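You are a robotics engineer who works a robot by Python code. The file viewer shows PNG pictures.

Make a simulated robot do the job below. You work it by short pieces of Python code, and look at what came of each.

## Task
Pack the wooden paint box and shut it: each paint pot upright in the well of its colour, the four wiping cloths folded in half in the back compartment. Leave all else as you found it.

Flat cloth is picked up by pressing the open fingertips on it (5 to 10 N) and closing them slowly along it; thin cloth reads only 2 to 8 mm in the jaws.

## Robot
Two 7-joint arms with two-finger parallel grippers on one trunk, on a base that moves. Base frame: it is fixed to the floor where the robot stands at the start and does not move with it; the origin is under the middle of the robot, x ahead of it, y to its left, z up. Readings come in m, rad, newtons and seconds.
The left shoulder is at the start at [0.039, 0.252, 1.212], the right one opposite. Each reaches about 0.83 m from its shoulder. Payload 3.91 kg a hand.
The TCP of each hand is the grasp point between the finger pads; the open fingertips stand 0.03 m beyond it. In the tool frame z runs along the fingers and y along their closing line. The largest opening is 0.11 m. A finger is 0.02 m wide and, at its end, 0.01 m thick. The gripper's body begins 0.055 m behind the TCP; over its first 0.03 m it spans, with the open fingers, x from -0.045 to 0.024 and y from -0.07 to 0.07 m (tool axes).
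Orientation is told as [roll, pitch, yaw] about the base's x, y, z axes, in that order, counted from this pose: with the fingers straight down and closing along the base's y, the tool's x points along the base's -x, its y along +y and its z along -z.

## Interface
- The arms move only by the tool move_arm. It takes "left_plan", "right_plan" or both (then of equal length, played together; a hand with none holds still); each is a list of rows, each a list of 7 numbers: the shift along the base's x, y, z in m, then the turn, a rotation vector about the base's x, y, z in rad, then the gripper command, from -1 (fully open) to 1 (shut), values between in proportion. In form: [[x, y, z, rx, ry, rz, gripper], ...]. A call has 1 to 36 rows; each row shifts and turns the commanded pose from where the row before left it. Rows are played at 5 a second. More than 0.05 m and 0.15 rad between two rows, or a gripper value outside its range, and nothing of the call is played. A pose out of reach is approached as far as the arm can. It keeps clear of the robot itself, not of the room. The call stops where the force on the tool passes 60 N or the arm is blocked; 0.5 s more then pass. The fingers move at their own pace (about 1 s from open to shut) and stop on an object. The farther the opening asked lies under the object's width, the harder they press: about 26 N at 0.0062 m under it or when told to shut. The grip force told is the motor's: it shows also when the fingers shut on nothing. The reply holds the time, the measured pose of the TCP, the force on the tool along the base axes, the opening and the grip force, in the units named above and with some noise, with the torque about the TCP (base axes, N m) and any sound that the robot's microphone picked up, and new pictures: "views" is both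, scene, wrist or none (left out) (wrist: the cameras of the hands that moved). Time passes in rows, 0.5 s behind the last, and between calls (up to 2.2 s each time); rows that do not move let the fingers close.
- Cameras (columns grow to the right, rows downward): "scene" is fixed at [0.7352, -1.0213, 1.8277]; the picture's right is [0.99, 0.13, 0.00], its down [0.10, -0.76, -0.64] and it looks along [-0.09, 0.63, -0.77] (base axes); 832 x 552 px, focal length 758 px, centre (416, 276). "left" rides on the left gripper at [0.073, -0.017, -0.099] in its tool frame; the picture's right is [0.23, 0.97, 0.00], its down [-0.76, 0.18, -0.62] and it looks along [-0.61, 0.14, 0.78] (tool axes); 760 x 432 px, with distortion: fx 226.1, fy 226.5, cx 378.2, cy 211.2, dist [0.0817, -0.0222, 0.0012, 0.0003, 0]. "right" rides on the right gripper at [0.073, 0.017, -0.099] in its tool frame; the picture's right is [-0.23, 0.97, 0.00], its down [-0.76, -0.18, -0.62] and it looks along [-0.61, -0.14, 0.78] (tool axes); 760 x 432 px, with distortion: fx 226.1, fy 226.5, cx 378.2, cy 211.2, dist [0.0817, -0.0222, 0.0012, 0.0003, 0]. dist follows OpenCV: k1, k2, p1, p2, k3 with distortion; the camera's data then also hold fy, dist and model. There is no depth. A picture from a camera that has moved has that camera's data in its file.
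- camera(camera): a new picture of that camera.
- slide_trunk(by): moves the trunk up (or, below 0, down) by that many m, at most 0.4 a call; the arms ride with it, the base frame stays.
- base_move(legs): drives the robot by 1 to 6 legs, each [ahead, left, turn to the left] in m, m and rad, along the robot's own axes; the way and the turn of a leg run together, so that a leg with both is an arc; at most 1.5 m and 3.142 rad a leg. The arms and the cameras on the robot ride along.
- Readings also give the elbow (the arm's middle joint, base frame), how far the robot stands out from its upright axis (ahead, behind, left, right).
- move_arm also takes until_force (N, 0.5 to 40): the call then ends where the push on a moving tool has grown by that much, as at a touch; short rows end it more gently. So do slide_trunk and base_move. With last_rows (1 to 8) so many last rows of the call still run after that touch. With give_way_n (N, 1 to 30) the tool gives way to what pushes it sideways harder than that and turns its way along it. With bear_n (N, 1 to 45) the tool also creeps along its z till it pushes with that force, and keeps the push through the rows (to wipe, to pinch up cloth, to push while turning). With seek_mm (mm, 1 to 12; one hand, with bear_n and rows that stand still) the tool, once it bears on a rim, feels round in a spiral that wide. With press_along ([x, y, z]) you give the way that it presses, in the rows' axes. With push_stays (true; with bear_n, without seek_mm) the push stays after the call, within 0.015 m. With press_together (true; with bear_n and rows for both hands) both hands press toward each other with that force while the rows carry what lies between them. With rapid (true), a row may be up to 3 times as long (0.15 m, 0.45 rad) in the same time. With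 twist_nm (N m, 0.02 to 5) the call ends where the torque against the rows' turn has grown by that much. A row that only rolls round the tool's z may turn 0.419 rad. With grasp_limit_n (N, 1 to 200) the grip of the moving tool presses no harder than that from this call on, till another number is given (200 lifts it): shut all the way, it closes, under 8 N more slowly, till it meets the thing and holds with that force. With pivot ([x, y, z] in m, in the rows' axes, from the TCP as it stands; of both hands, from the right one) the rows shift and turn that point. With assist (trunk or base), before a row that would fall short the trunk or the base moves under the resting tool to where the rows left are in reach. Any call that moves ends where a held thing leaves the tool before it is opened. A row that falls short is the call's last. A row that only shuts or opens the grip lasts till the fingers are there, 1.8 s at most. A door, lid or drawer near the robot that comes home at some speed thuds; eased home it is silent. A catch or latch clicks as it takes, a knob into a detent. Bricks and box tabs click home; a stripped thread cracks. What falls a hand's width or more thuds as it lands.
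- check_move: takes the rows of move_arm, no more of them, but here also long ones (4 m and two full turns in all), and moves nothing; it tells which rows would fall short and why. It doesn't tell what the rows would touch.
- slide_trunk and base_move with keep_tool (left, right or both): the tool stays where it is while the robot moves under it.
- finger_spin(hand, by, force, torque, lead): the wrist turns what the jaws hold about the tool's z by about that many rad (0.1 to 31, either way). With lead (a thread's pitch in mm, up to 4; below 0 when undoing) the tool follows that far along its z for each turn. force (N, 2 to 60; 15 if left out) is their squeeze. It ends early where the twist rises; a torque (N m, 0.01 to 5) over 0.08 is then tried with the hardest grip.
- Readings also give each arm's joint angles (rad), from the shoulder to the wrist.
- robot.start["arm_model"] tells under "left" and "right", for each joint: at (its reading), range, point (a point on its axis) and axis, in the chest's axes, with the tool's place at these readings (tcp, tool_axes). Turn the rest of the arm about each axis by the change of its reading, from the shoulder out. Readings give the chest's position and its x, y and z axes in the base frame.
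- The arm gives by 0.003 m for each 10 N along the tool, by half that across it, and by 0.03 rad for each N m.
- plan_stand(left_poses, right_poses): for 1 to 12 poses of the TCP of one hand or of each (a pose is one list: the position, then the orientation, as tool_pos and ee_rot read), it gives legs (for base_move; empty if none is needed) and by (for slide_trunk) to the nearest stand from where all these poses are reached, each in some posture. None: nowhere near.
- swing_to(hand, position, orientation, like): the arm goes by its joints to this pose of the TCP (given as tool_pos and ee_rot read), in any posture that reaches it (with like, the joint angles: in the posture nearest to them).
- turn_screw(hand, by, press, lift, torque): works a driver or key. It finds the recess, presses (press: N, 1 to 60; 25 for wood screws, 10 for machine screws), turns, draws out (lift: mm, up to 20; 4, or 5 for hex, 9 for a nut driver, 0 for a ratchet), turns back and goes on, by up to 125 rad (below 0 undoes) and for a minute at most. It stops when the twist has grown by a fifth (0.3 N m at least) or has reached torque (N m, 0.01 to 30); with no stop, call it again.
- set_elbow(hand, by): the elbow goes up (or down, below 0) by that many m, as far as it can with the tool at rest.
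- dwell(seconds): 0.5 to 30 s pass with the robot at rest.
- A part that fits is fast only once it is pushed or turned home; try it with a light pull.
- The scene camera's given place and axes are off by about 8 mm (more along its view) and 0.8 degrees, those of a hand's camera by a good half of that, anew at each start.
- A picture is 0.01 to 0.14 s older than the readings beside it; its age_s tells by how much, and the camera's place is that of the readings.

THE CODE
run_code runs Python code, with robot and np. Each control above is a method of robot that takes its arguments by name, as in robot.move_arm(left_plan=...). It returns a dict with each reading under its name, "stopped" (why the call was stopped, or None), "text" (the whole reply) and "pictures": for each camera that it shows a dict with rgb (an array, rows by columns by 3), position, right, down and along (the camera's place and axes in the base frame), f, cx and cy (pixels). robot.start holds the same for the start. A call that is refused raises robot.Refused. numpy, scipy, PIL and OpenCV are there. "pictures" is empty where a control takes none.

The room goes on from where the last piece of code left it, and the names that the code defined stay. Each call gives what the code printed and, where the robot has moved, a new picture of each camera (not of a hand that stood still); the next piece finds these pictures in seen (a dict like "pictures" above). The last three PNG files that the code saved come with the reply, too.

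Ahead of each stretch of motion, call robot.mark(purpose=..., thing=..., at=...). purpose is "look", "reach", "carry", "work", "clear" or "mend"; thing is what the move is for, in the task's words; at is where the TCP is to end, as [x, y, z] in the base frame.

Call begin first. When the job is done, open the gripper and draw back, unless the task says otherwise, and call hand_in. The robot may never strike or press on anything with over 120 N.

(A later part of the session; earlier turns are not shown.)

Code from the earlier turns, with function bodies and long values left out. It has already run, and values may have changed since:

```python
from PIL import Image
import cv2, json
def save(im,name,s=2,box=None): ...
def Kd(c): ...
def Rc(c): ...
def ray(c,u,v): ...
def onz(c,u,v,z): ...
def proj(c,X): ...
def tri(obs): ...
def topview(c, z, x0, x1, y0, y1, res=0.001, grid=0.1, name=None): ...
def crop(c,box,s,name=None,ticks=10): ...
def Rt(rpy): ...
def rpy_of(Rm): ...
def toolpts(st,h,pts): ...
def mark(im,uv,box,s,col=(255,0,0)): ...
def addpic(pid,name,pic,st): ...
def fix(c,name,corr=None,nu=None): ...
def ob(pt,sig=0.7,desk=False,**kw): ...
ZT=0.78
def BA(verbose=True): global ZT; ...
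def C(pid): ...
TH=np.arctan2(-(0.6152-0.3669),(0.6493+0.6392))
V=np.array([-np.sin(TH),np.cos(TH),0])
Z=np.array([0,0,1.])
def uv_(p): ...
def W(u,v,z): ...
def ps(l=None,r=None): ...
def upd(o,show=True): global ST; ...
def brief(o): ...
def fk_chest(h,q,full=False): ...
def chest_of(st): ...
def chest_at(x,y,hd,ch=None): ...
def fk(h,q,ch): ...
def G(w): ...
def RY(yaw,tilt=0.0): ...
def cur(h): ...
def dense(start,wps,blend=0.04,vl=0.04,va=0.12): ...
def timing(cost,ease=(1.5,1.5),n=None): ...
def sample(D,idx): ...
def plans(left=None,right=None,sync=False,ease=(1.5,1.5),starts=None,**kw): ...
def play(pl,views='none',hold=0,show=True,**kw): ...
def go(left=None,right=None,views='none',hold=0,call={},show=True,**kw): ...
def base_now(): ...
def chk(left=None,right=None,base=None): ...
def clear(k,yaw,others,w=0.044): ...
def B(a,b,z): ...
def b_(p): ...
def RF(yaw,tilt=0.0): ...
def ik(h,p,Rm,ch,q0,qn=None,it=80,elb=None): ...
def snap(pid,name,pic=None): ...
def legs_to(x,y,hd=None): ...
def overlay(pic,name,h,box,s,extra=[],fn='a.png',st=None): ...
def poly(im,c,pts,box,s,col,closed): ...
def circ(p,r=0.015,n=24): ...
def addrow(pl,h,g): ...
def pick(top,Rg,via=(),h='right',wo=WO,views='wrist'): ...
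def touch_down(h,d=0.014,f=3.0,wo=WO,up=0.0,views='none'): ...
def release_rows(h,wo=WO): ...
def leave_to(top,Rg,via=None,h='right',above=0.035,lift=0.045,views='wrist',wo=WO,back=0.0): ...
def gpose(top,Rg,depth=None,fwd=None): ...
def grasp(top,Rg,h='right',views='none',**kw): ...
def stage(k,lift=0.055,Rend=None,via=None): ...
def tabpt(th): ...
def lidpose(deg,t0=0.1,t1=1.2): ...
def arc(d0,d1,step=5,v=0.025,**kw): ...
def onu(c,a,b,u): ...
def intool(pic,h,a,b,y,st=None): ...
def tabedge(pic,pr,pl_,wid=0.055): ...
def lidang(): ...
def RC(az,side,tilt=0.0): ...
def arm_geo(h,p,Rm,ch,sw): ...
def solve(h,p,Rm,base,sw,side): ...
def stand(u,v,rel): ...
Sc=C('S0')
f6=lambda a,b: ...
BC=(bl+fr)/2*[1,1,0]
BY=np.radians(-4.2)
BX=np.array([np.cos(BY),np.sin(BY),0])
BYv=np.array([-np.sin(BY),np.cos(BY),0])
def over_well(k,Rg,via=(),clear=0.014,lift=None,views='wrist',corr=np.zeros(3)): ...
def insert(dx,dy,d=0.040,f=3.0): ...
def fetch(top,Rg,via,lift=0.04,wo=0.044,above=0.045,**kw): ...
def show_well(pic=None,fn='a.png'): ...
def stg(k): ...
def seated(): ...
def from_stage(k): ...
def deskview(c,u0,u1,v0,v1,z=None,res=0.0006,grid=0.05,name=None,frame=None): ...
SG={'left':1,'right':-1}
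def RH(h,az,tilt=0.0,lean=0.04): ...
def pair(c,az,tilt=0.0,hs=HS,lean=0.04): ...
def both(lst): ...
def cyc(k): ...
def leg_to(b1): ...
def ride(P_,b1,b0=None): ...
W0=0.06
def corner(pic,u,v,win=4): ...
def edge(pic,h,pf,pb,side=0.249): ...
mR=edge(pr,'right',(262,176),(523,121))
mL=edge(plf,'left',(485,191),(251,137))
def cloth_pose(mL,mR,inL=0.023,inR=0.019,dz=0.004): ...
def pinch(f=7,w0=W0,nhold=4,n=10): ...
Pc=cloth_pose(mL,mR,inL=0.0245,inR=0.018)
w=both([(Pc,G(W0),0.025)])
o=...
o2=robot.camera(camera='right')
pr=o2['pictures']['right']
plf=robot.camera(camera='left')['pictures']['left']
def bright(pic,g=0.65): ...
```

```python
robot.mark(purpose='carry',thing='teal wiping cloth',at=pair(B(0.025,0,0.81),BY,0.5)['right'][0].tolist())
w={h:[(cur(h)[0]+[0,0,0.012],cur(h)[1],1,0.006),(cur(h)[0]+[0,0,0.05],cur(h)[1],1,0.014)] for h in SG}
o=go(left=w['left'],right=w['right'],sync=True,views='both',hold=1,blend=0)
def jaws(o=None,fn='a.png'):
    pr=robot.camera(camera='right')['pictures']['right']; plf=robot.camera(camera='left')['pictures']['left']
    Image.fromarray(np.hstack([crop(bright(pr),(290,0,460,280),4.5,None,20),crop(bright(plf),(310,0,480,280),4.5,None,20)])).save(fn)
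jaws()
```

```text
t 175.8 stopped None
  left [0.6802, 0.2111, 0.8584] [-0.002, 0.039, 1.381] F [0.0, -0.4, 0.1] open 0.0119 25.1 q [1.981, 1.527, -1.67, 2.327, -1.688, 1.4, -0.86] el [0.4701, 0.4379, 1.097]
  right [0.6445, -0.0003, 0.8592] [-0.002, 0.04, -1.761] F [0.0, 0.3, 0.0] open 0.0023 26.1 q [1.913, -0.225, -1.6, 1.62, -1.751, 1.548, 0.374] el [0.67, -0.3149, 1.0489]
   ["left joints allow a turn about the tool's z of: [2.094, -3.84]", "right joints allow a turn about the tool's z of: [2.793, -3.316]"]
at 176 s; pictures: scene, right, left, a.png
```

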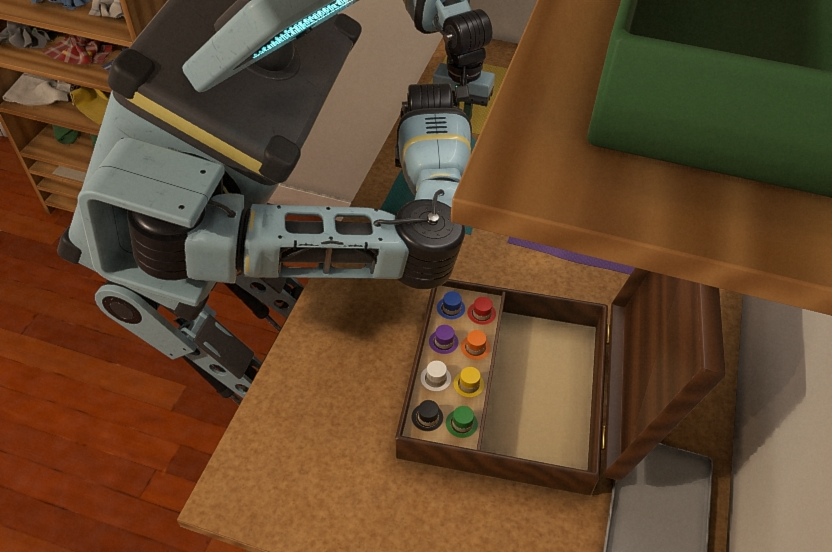

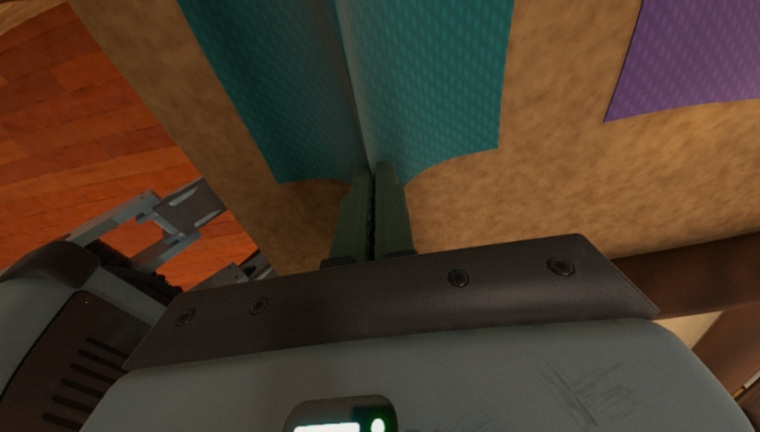

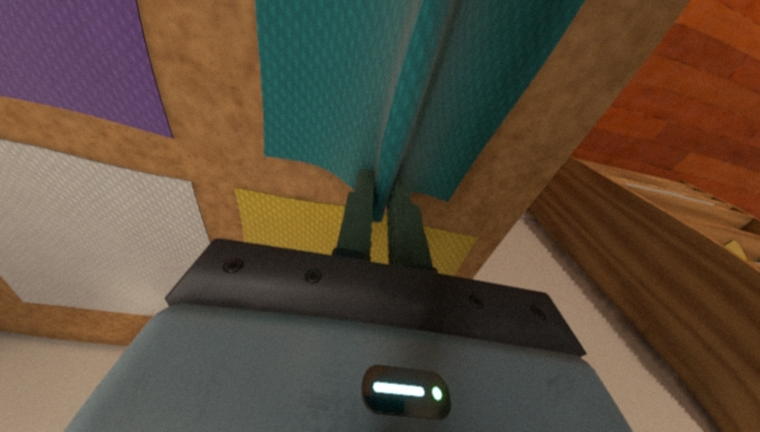

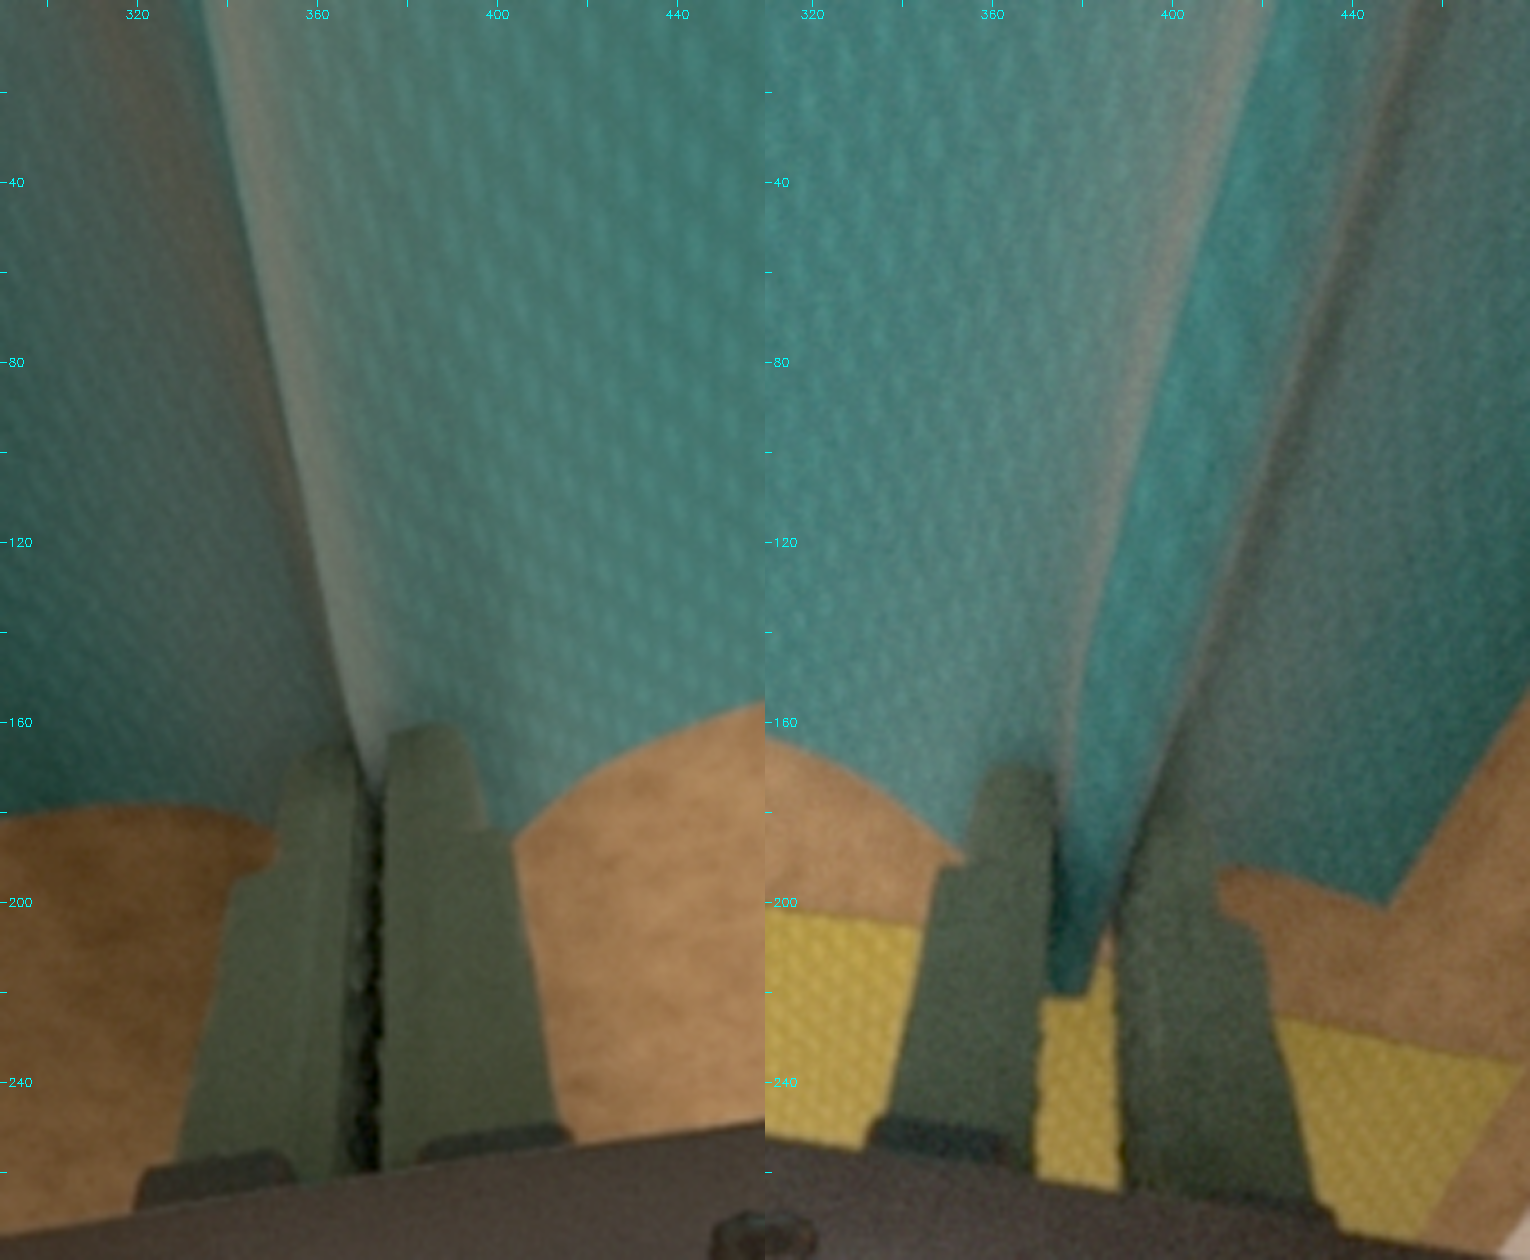

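```python
def tips(): return {h:cur(h)[0]+0.03*cur(h)[1][:,2] for h in SG}
def span(): t=tips(); return (t['left']+t['right'])/2, np.linalg.norm((t['left']-t['right'])[:2])/2
c0,hs=span(); print(uv_(c0),c0[2],hs)
u0,v0=uv_(c0)
lst=[(pair(W(u0+0.005,v0,0.90),TH,0,hs),1,0.022),(pair(W(0.69,v0-0.02,0.975),TH,0.05,hs),1,0.025),(pair(W(0.80,0.08,0.985),TH+0.05,0.2,hs),1,0.03),(pair(B(0.06,0,0.975),BY,0.35,hs),1,0.03)]
w=both(lst); print(chk(left=w['left'],right=w['right']))
o=go(left=w['left'],right=w['right'],sync=True,views='both',hold=2,ease=(2,4),blend=0.05)
crop(o['pictures']['scene'],(380,200,760,500),4,'a.png');
```

```text
[0.6304 0.2288] 0.828823464407429 0.10601086584923275
every row is in reach
t 181.5 stopped None
  left [0.8681, -0.2596, 1.0028] [-0.349, 0.04, 1.48] F [0.0, 0.3, 0.0] open 0.0119 25.5 q [2.248, -0.009, -1.557, 1.283, -1.744, 1.497, -0.262] el [0.7199, 0.0491, 1.1591]
  right [0.8525, -0.4717, 1.0026] [0.353, 0.031, -1.635] F [-0.1, -0.1, -0.2] open 0.0023 25.2 q [2.1, 0.927, -1.363, 1.772, -1.752, 1.518, -0.763] el [0.5479, -0.6571, 1.114]
   ["left joints allow a turn about the tool's z of: [2.618, -3.316]", "right joints allow a turn about the tool's z of: [3.84, -2.094]"]
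at 182 s; pictures: scene, right, left, a.png
```

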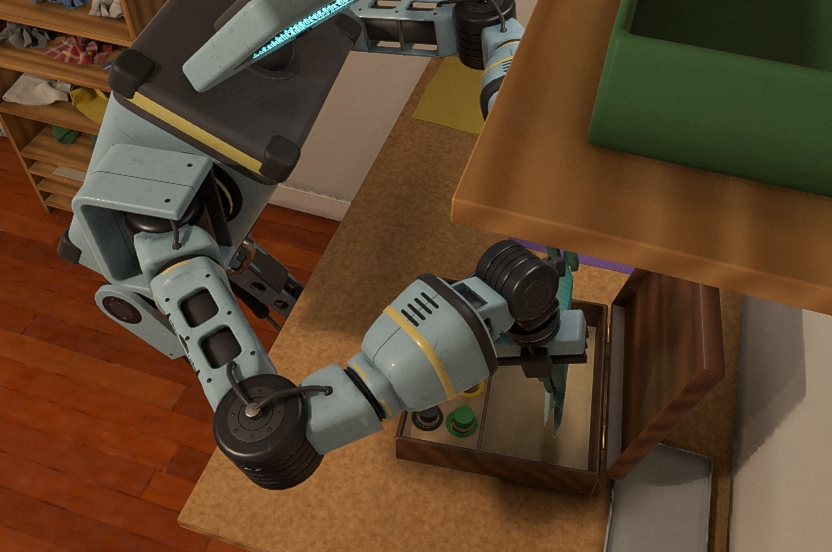

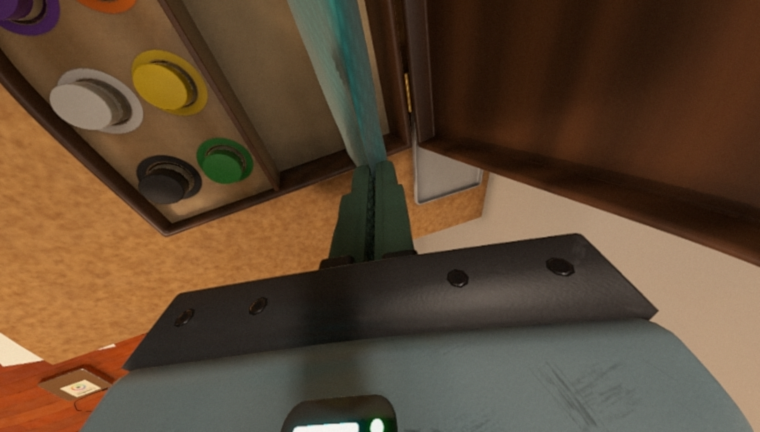

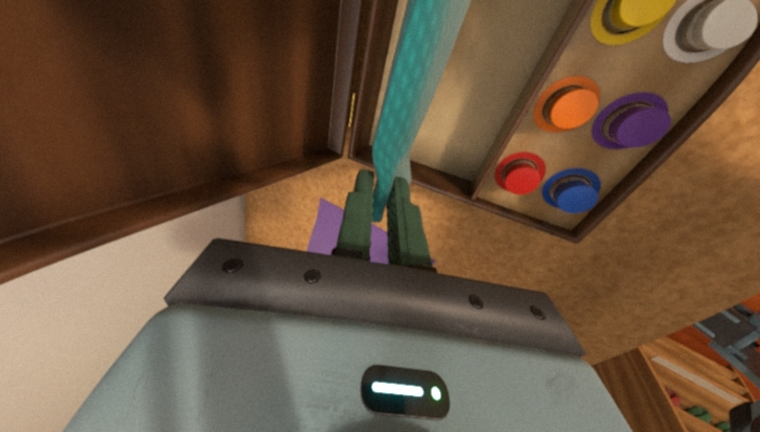

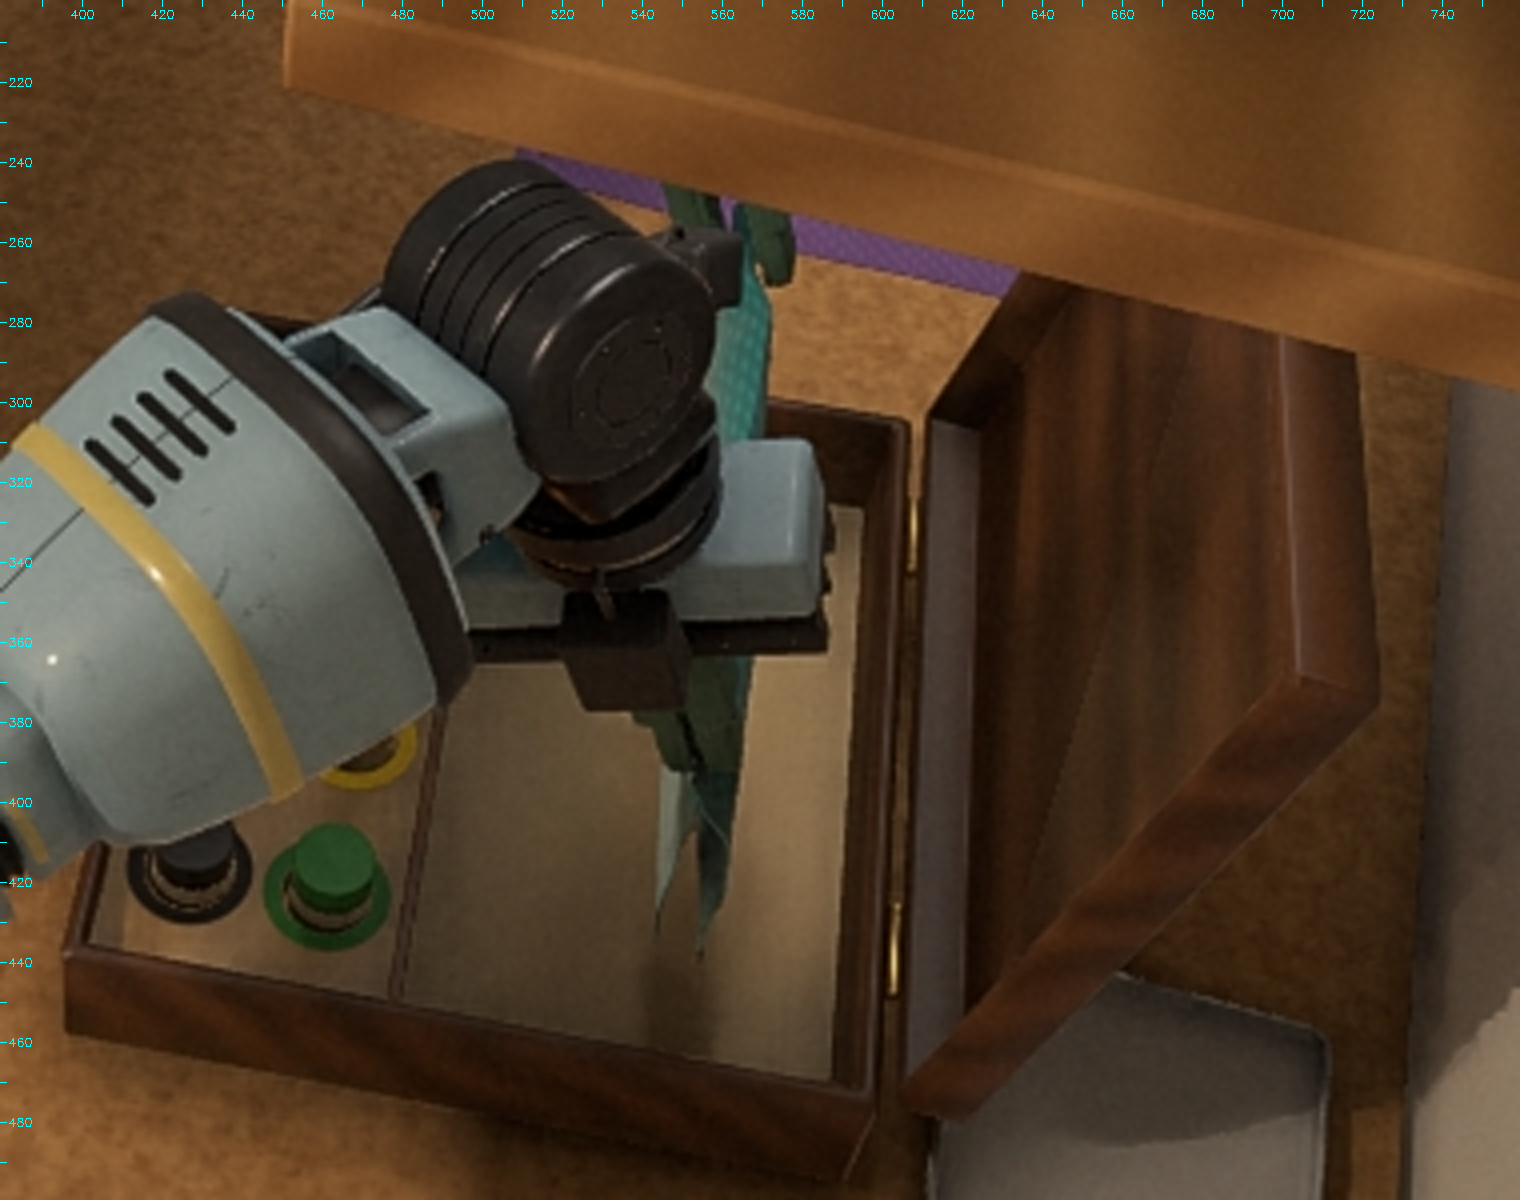

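```python
def onb(c,u,v,b):
    o_,r_=ray(c,u,v); return b_(o_+r_*(b-(o_-BC)@BYv)/(r_@BYv))
for b in(-0.12,-0.127):
    print(b,onb(Sc,543.75,434,b),onb(Sc,554.75,440,b))
print('tips',{h:b_(t) for h,t in tips().items()})
print('right tip seen',onb(Sc,380+698/4-.5,200+771/4-.5,-0.116))
crop(o['pictures']['scene'],(510,350,600,460),12,'a.png');
Image.fromarray(np.hstack([crop(bright(o['pictures']['right']),(250,0,450,230),4,None,20),crop(bright(o['pictures']['left']),(310,0,510,230),4,None,20)])).save('b.png')
```

```text
-0.12 [ 0.0611 -0.12    0.8711] [ 0.078 -0.12   0.86 ]
-0.127 [ 0.06   -0.127   0.8835] [ 0.0767 -0.127   0.8726]
tips {'left': array([0.0598, 0.1051, 0.9746]), 'right': array([ 0.0599, -0.1053,  0.9745])}
right tip seen [ 0.0594 -0.116   0.9751]
at 182 s; pictures: a.png, b.png
```

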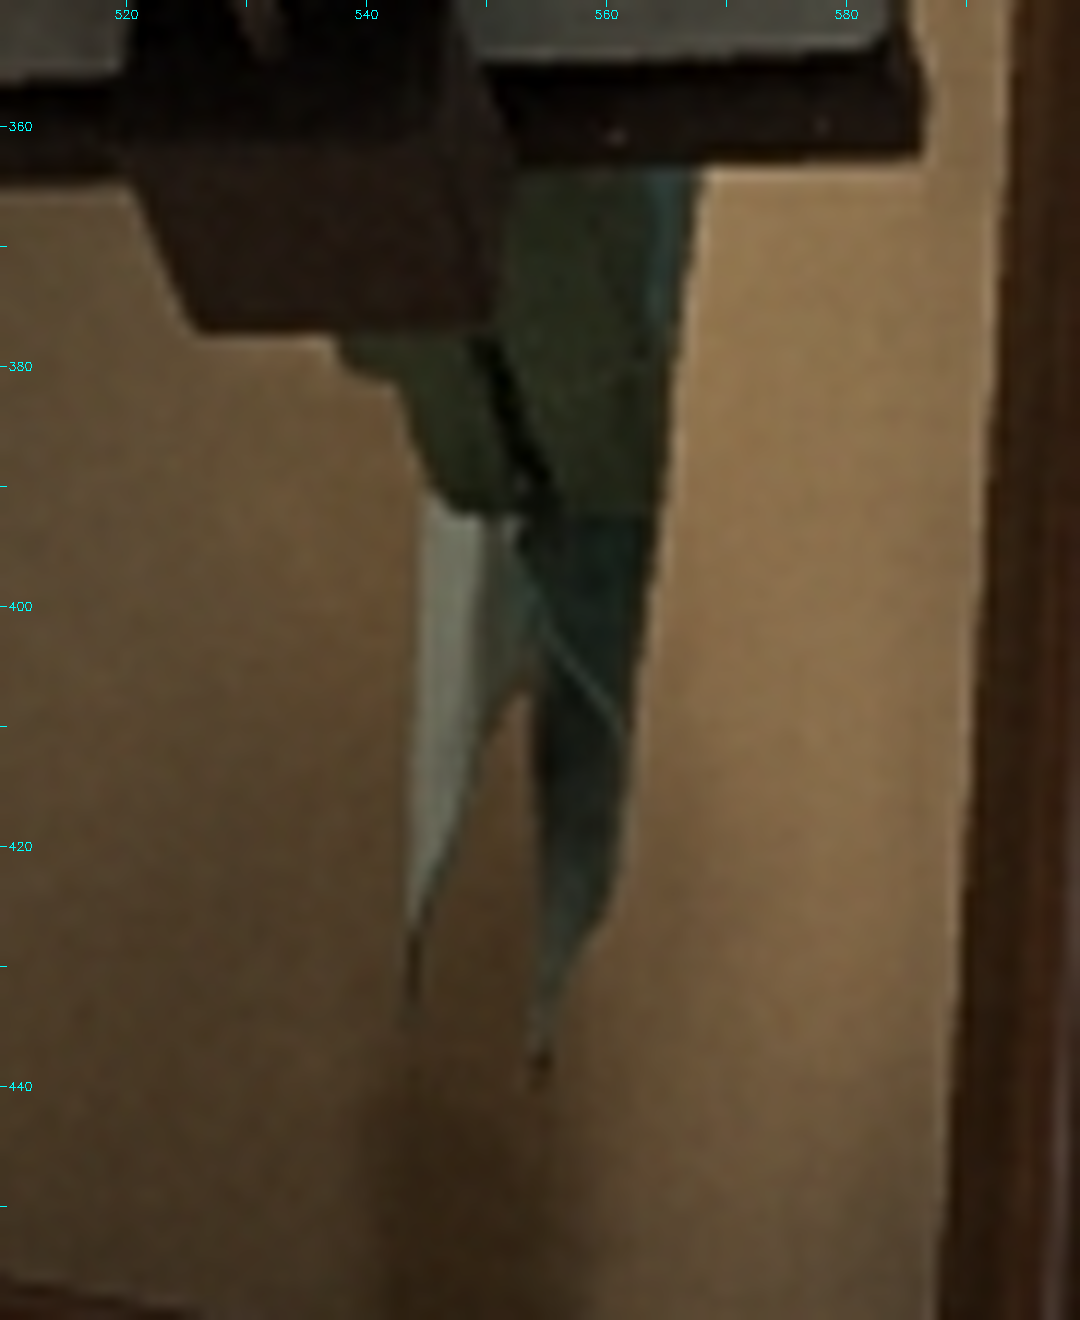

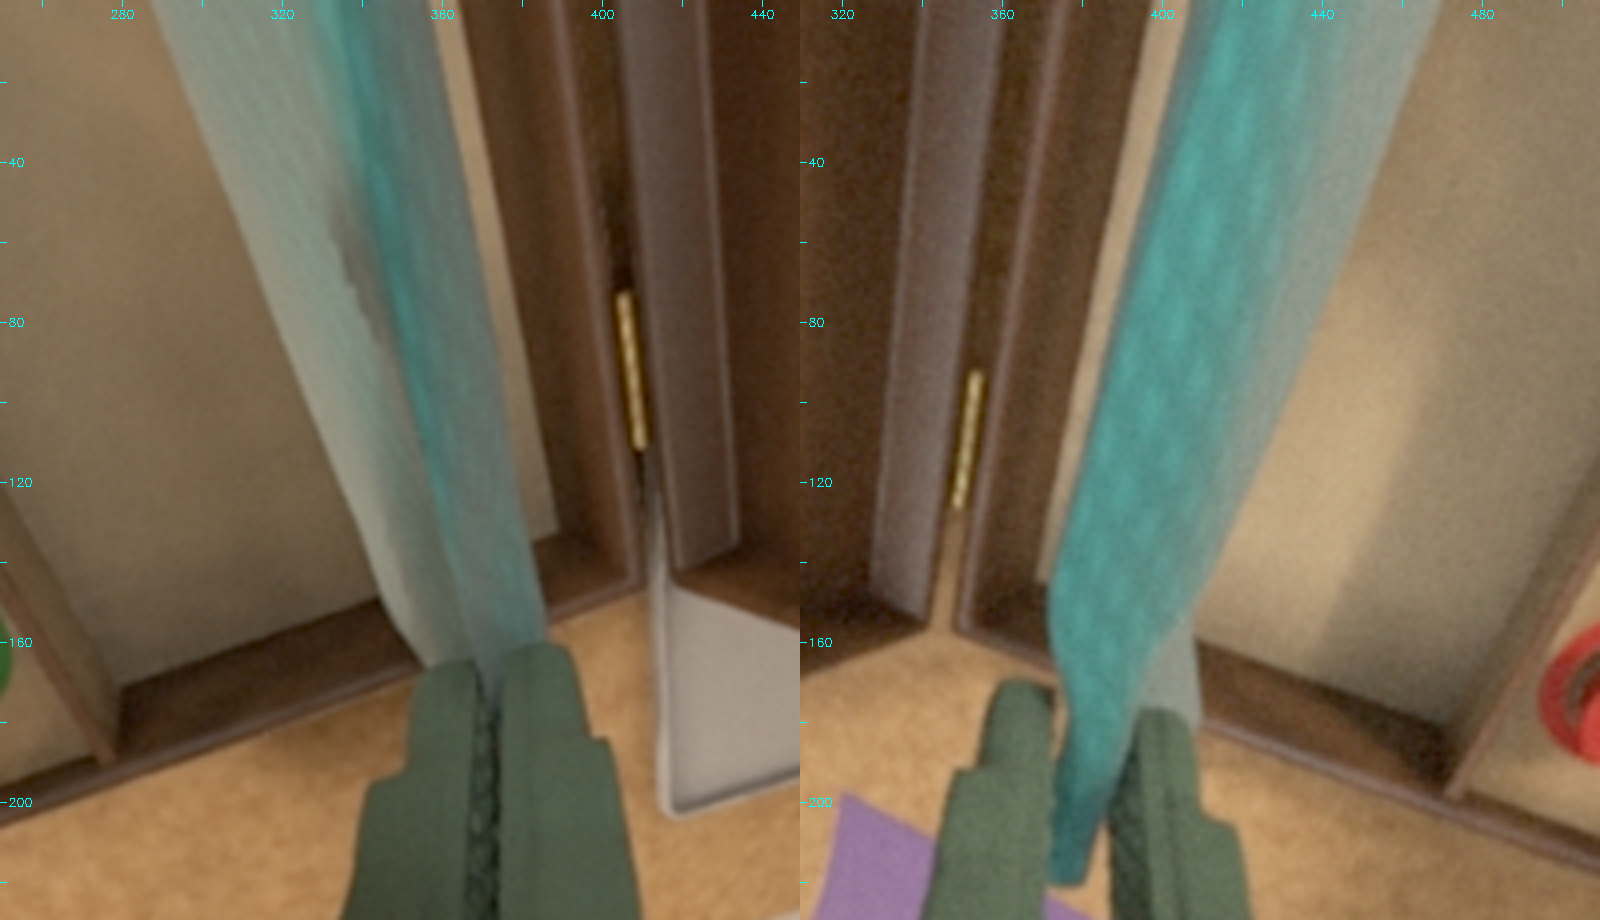

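```python
def laypath(pts,hs): return both([(pair(B(a,0,z),BY,tl,hs),1,v) for a,z,tl,v in pts])
w=laypath([(0.110,0.935,0.35,0.02),(0.114,0.890,0.35,0.014),(0.100,0.879,0.35,0.010),(0.07,0.859,0.34,0.012)],hs)
print(chk(left=w['left'],right=w['right']))
o=go(left=w['left'],right=w['right'],sync=True,views='both',hold=1,blend=[0.02,0.006,0.01])
crop(bright(o['pictures']['scene']),(460,280,640,490),6,'a.png');
```

```text
every row is in reach
t 184.8 stopped None
  left [0.8786, -0.2593, 0.8868] [-0.338, 0.033, 1.489] F [0.2, 0.0, 0.1] open 0.0119 25.8 q [2.072, -0.023, -1.676, 1.244, -1.873, 1.347, -0.234] el [0.723, 0.0442, 1.0971]
  right [0.8628, -0.4738, 0.8876] [0.342, 0.045, -1.628] F [-0.1, 0.0, -0.3] open 0.0023 26.0 q [1.89, 0.922, -1.421, 1.735, -1.899, 1.311, -0.768] el [0.5461, -0.6559, 1.0653]
   ["left joints allow a turn about the tool's z of: [2.793, -3.665]", "right joints allow a turn about the tool's z of: [3.84, -2.269]"]
at 185 s; pictures: scene, right, left, a.png
```

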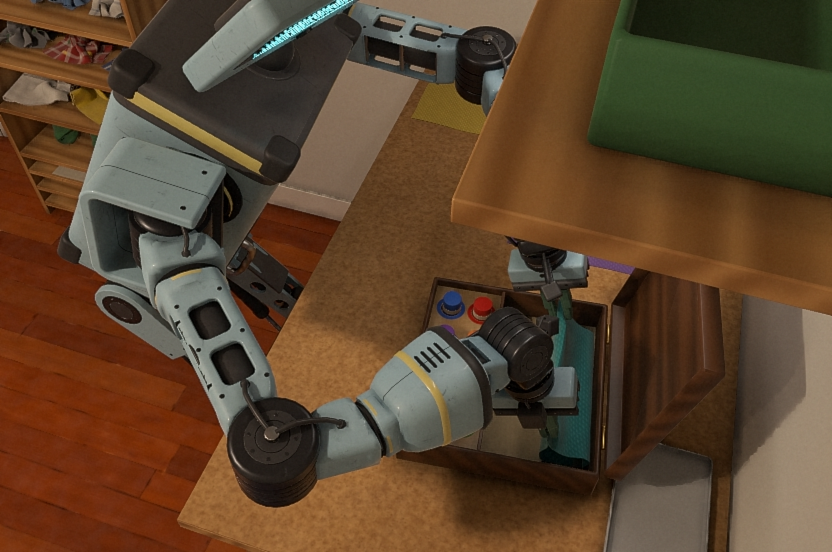

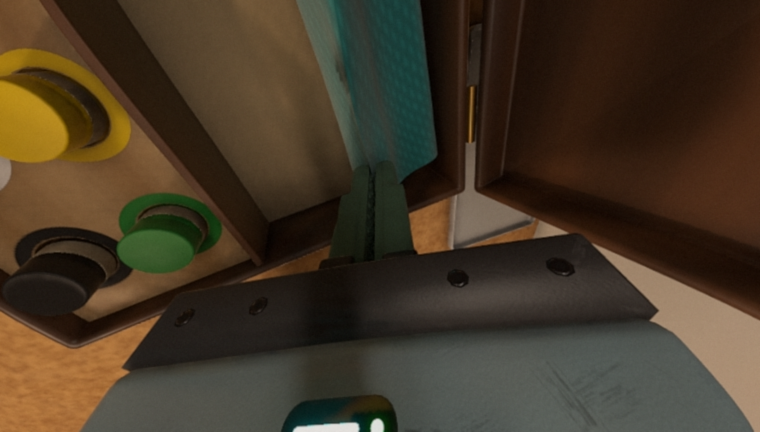

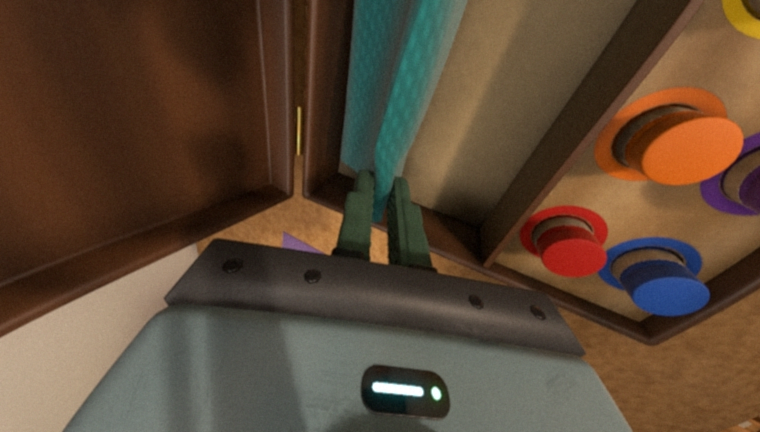

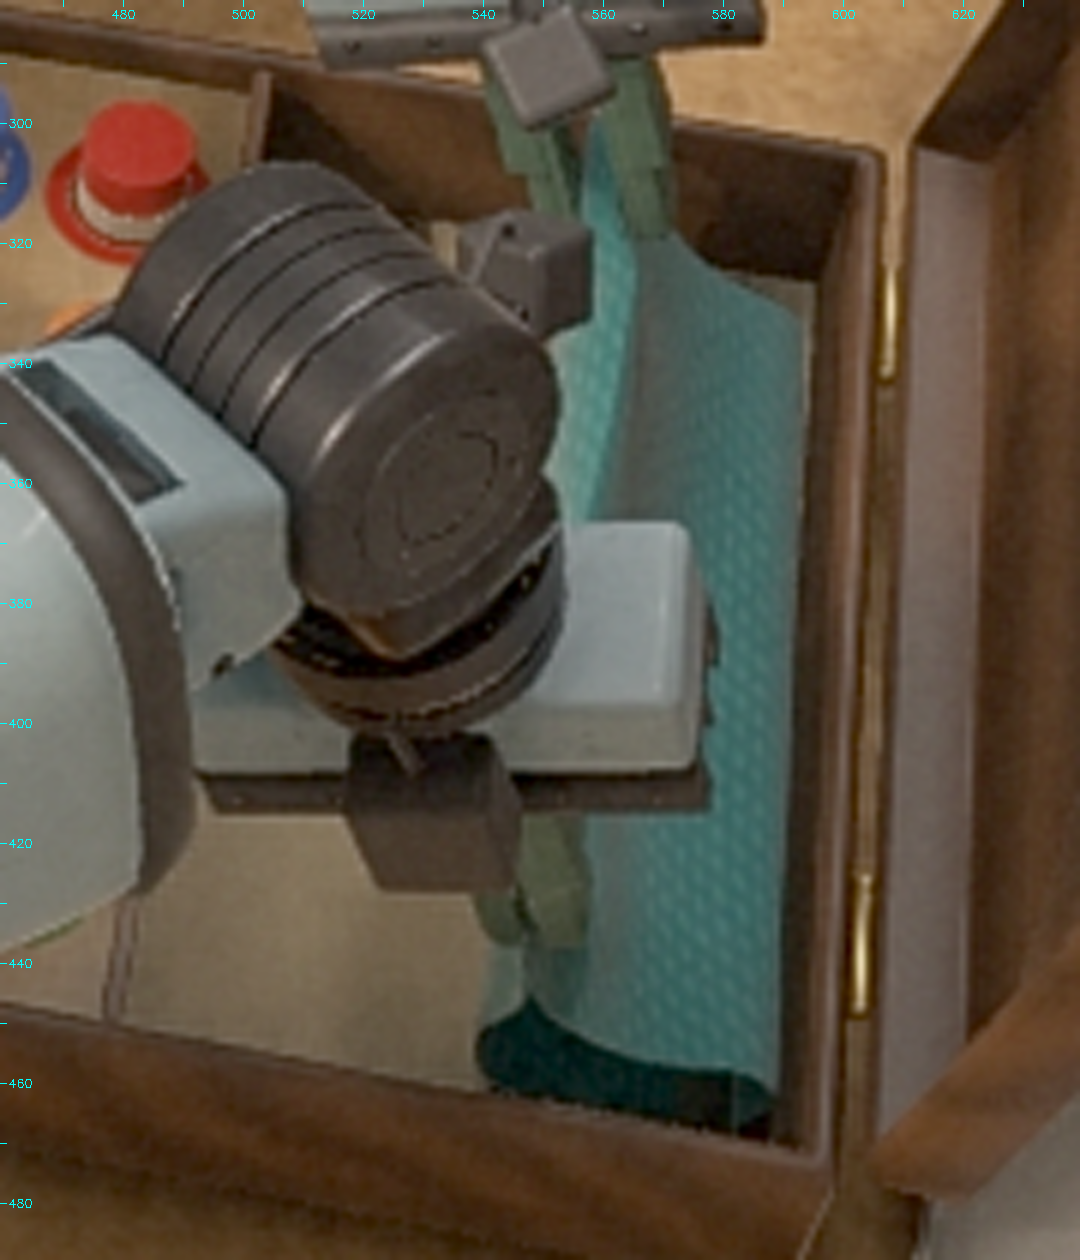

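```python
w=laypath([(0.04,0.838,0.32,0.012),(0.021,0.813,0.30,0.010)],hs)
o=go(left=w['left'],right=w['right'],sync=True,views='both',hold=1,blend=0.012)
crop(bright(o['pictures']['scene']),(460,280,640,490),6,'a.png');
```

```text
t 187.0 stopped None
  left [0.8304, -0.2565, 0.842] [-0.304, 0.042, 1.485] F [-0.2, 0.1, 0.2] open 0.0119 25.3 q [2.007, 0.014, -1.719, 1.412, -1.927, 1.332, -0.087] el [0.7242, 0.0569, 1.073]
  right [0.8146, -0.4699, 0.842] [0.298, 0.037, -1.633] F [-0.3, -0.4, -0.2] open 0.0023 26.4 q [1.831, 0.997, -1.491, 1.881, -1.953, 1.267, -0.668] el [0.5229, -0.6702, 1.0539]
   ["left joints allow a turn about the tool's z of: [2.967, -3.665]", "right joints allow a turn about the tool's z of: [4.363, -2.269]"]
at 187 s; pictures: scene, right, left, a.png
```

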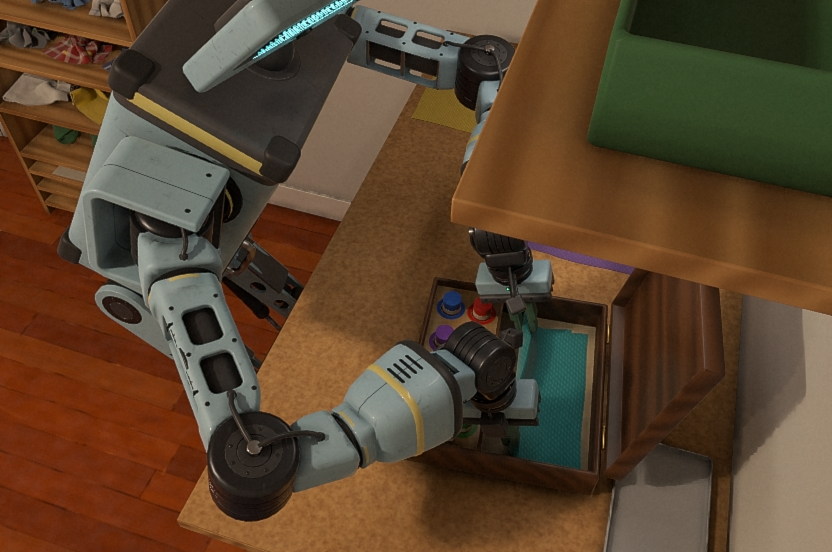

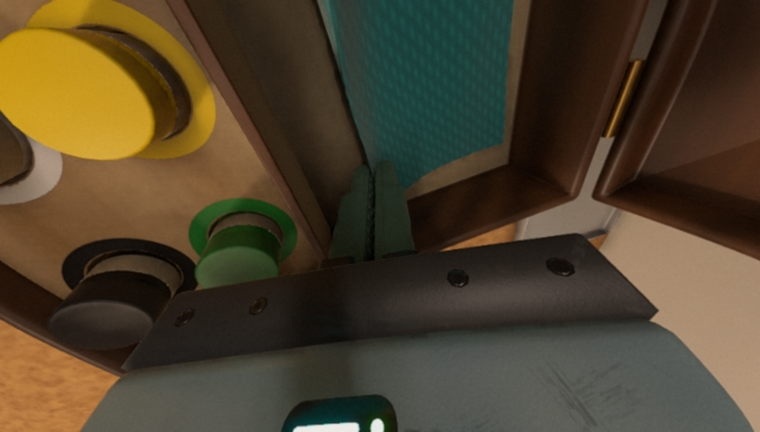

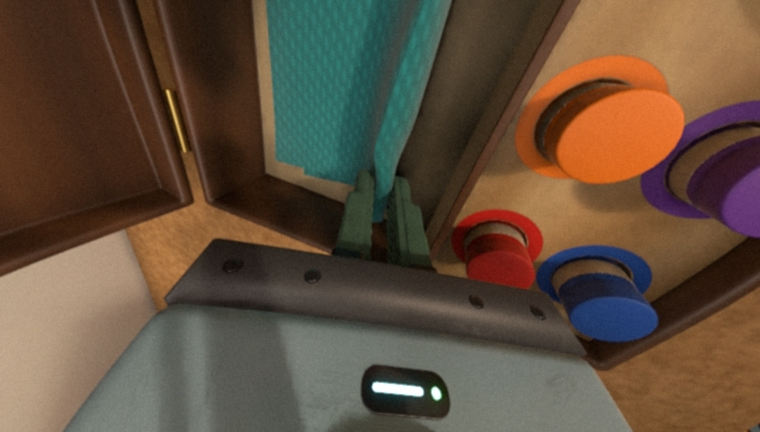

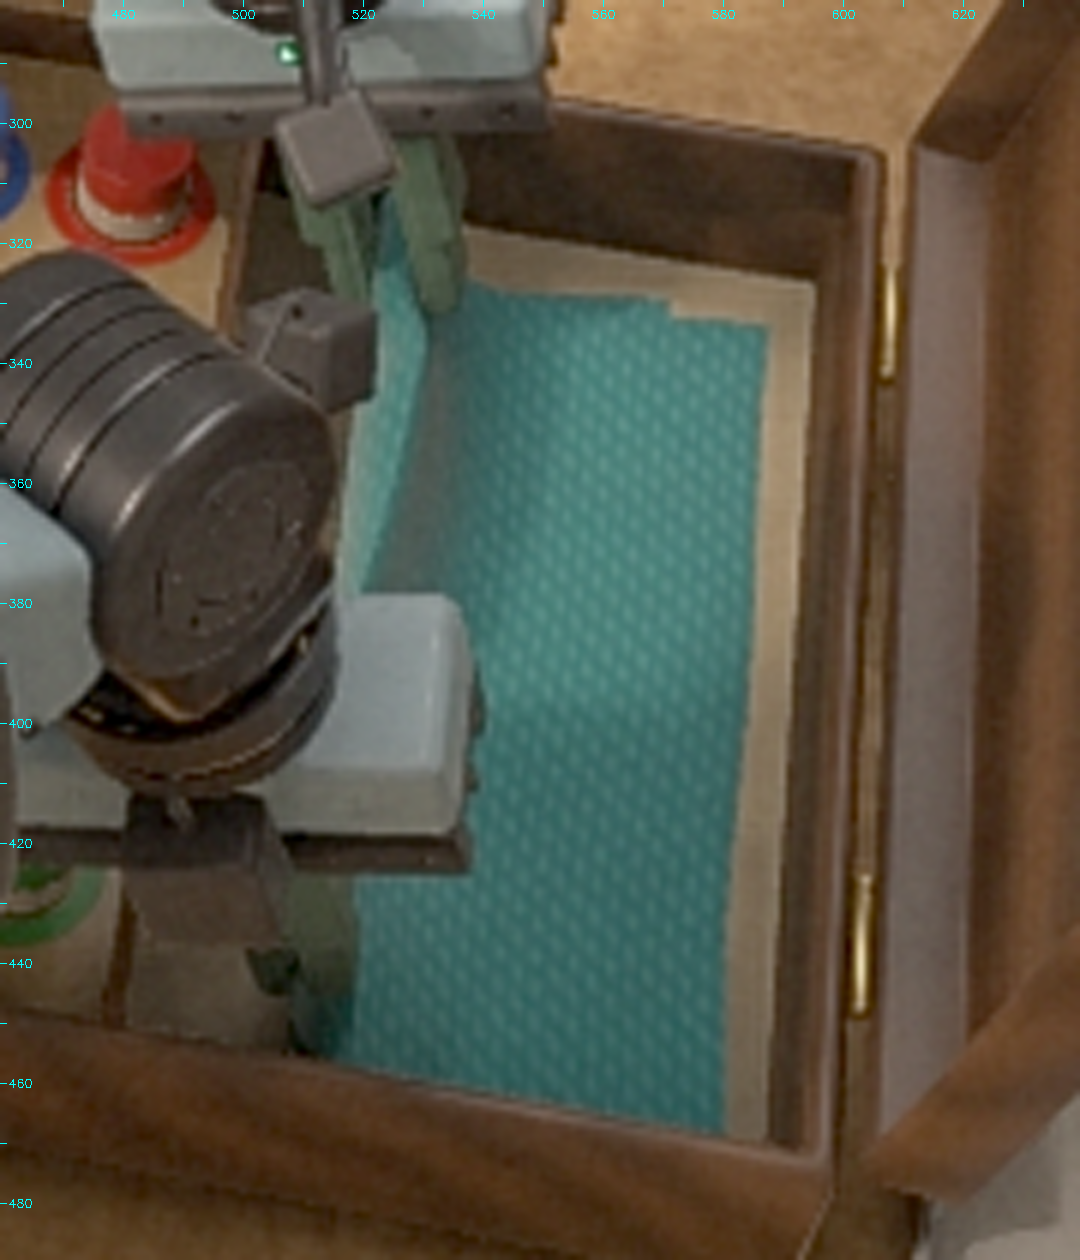

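```python
w=laypath([(0.012,0.819,0.25,0.005)],hs)
o=go(left=w['left'],right=w['right'],sync=True,views='both',hold=1)
crop(bright(o['pictures']['scene']),(460,280,640,490),6,'a.png');
BF=(BC,BX,BYv)
def boxview(pic,name,z=0.79,fn=None,res=0.0004): 
    c=Sc if name=='scene' else fix(pic,name); c=dict(c); c['rgb']=bright(pic,0.75)['rgb']
    return deskview(c,-0.04,0.16,-0.17,0.17,z=z,res=res,grid=0.02,name=fn,frame=BF)
Image.fromarray(np.vstack([boxview(o['pictures']['left'],'left'),boxview(o['pictures']['right'],'right')])).save('b.png')
```

```text
t 188.1 stopped None
  left [0.8239, -0.2556, 0.8481] [-0.253, 0.036, 1.485] F [0.4, 0.1, 0.1] open 0.0119 25.4 q [2.011, 0.012, -1.696, 1.407, -1.873, 1.363, -0.112] el [0.7241, 0.0558, 1.0759]
  right [0.8079, -0.4694, 0.8474] [0.253, 0.038, -1.635] F [-0.2, -0.2, -0.2] open 0.0023 26.3 q [1.843, 0.998, -1.484, 1.883, -1.902, 1.309, -0.681] el [0.524, -0.6702, 1.0569]
   ["left joints allow a turn about the tool's z of: [2.793, -3.665]", "right joints allow a turn about the tool's z of: [4.189, -2.269]"]
at 188 s; pictures: scene, right, left, a.png, b.png
```

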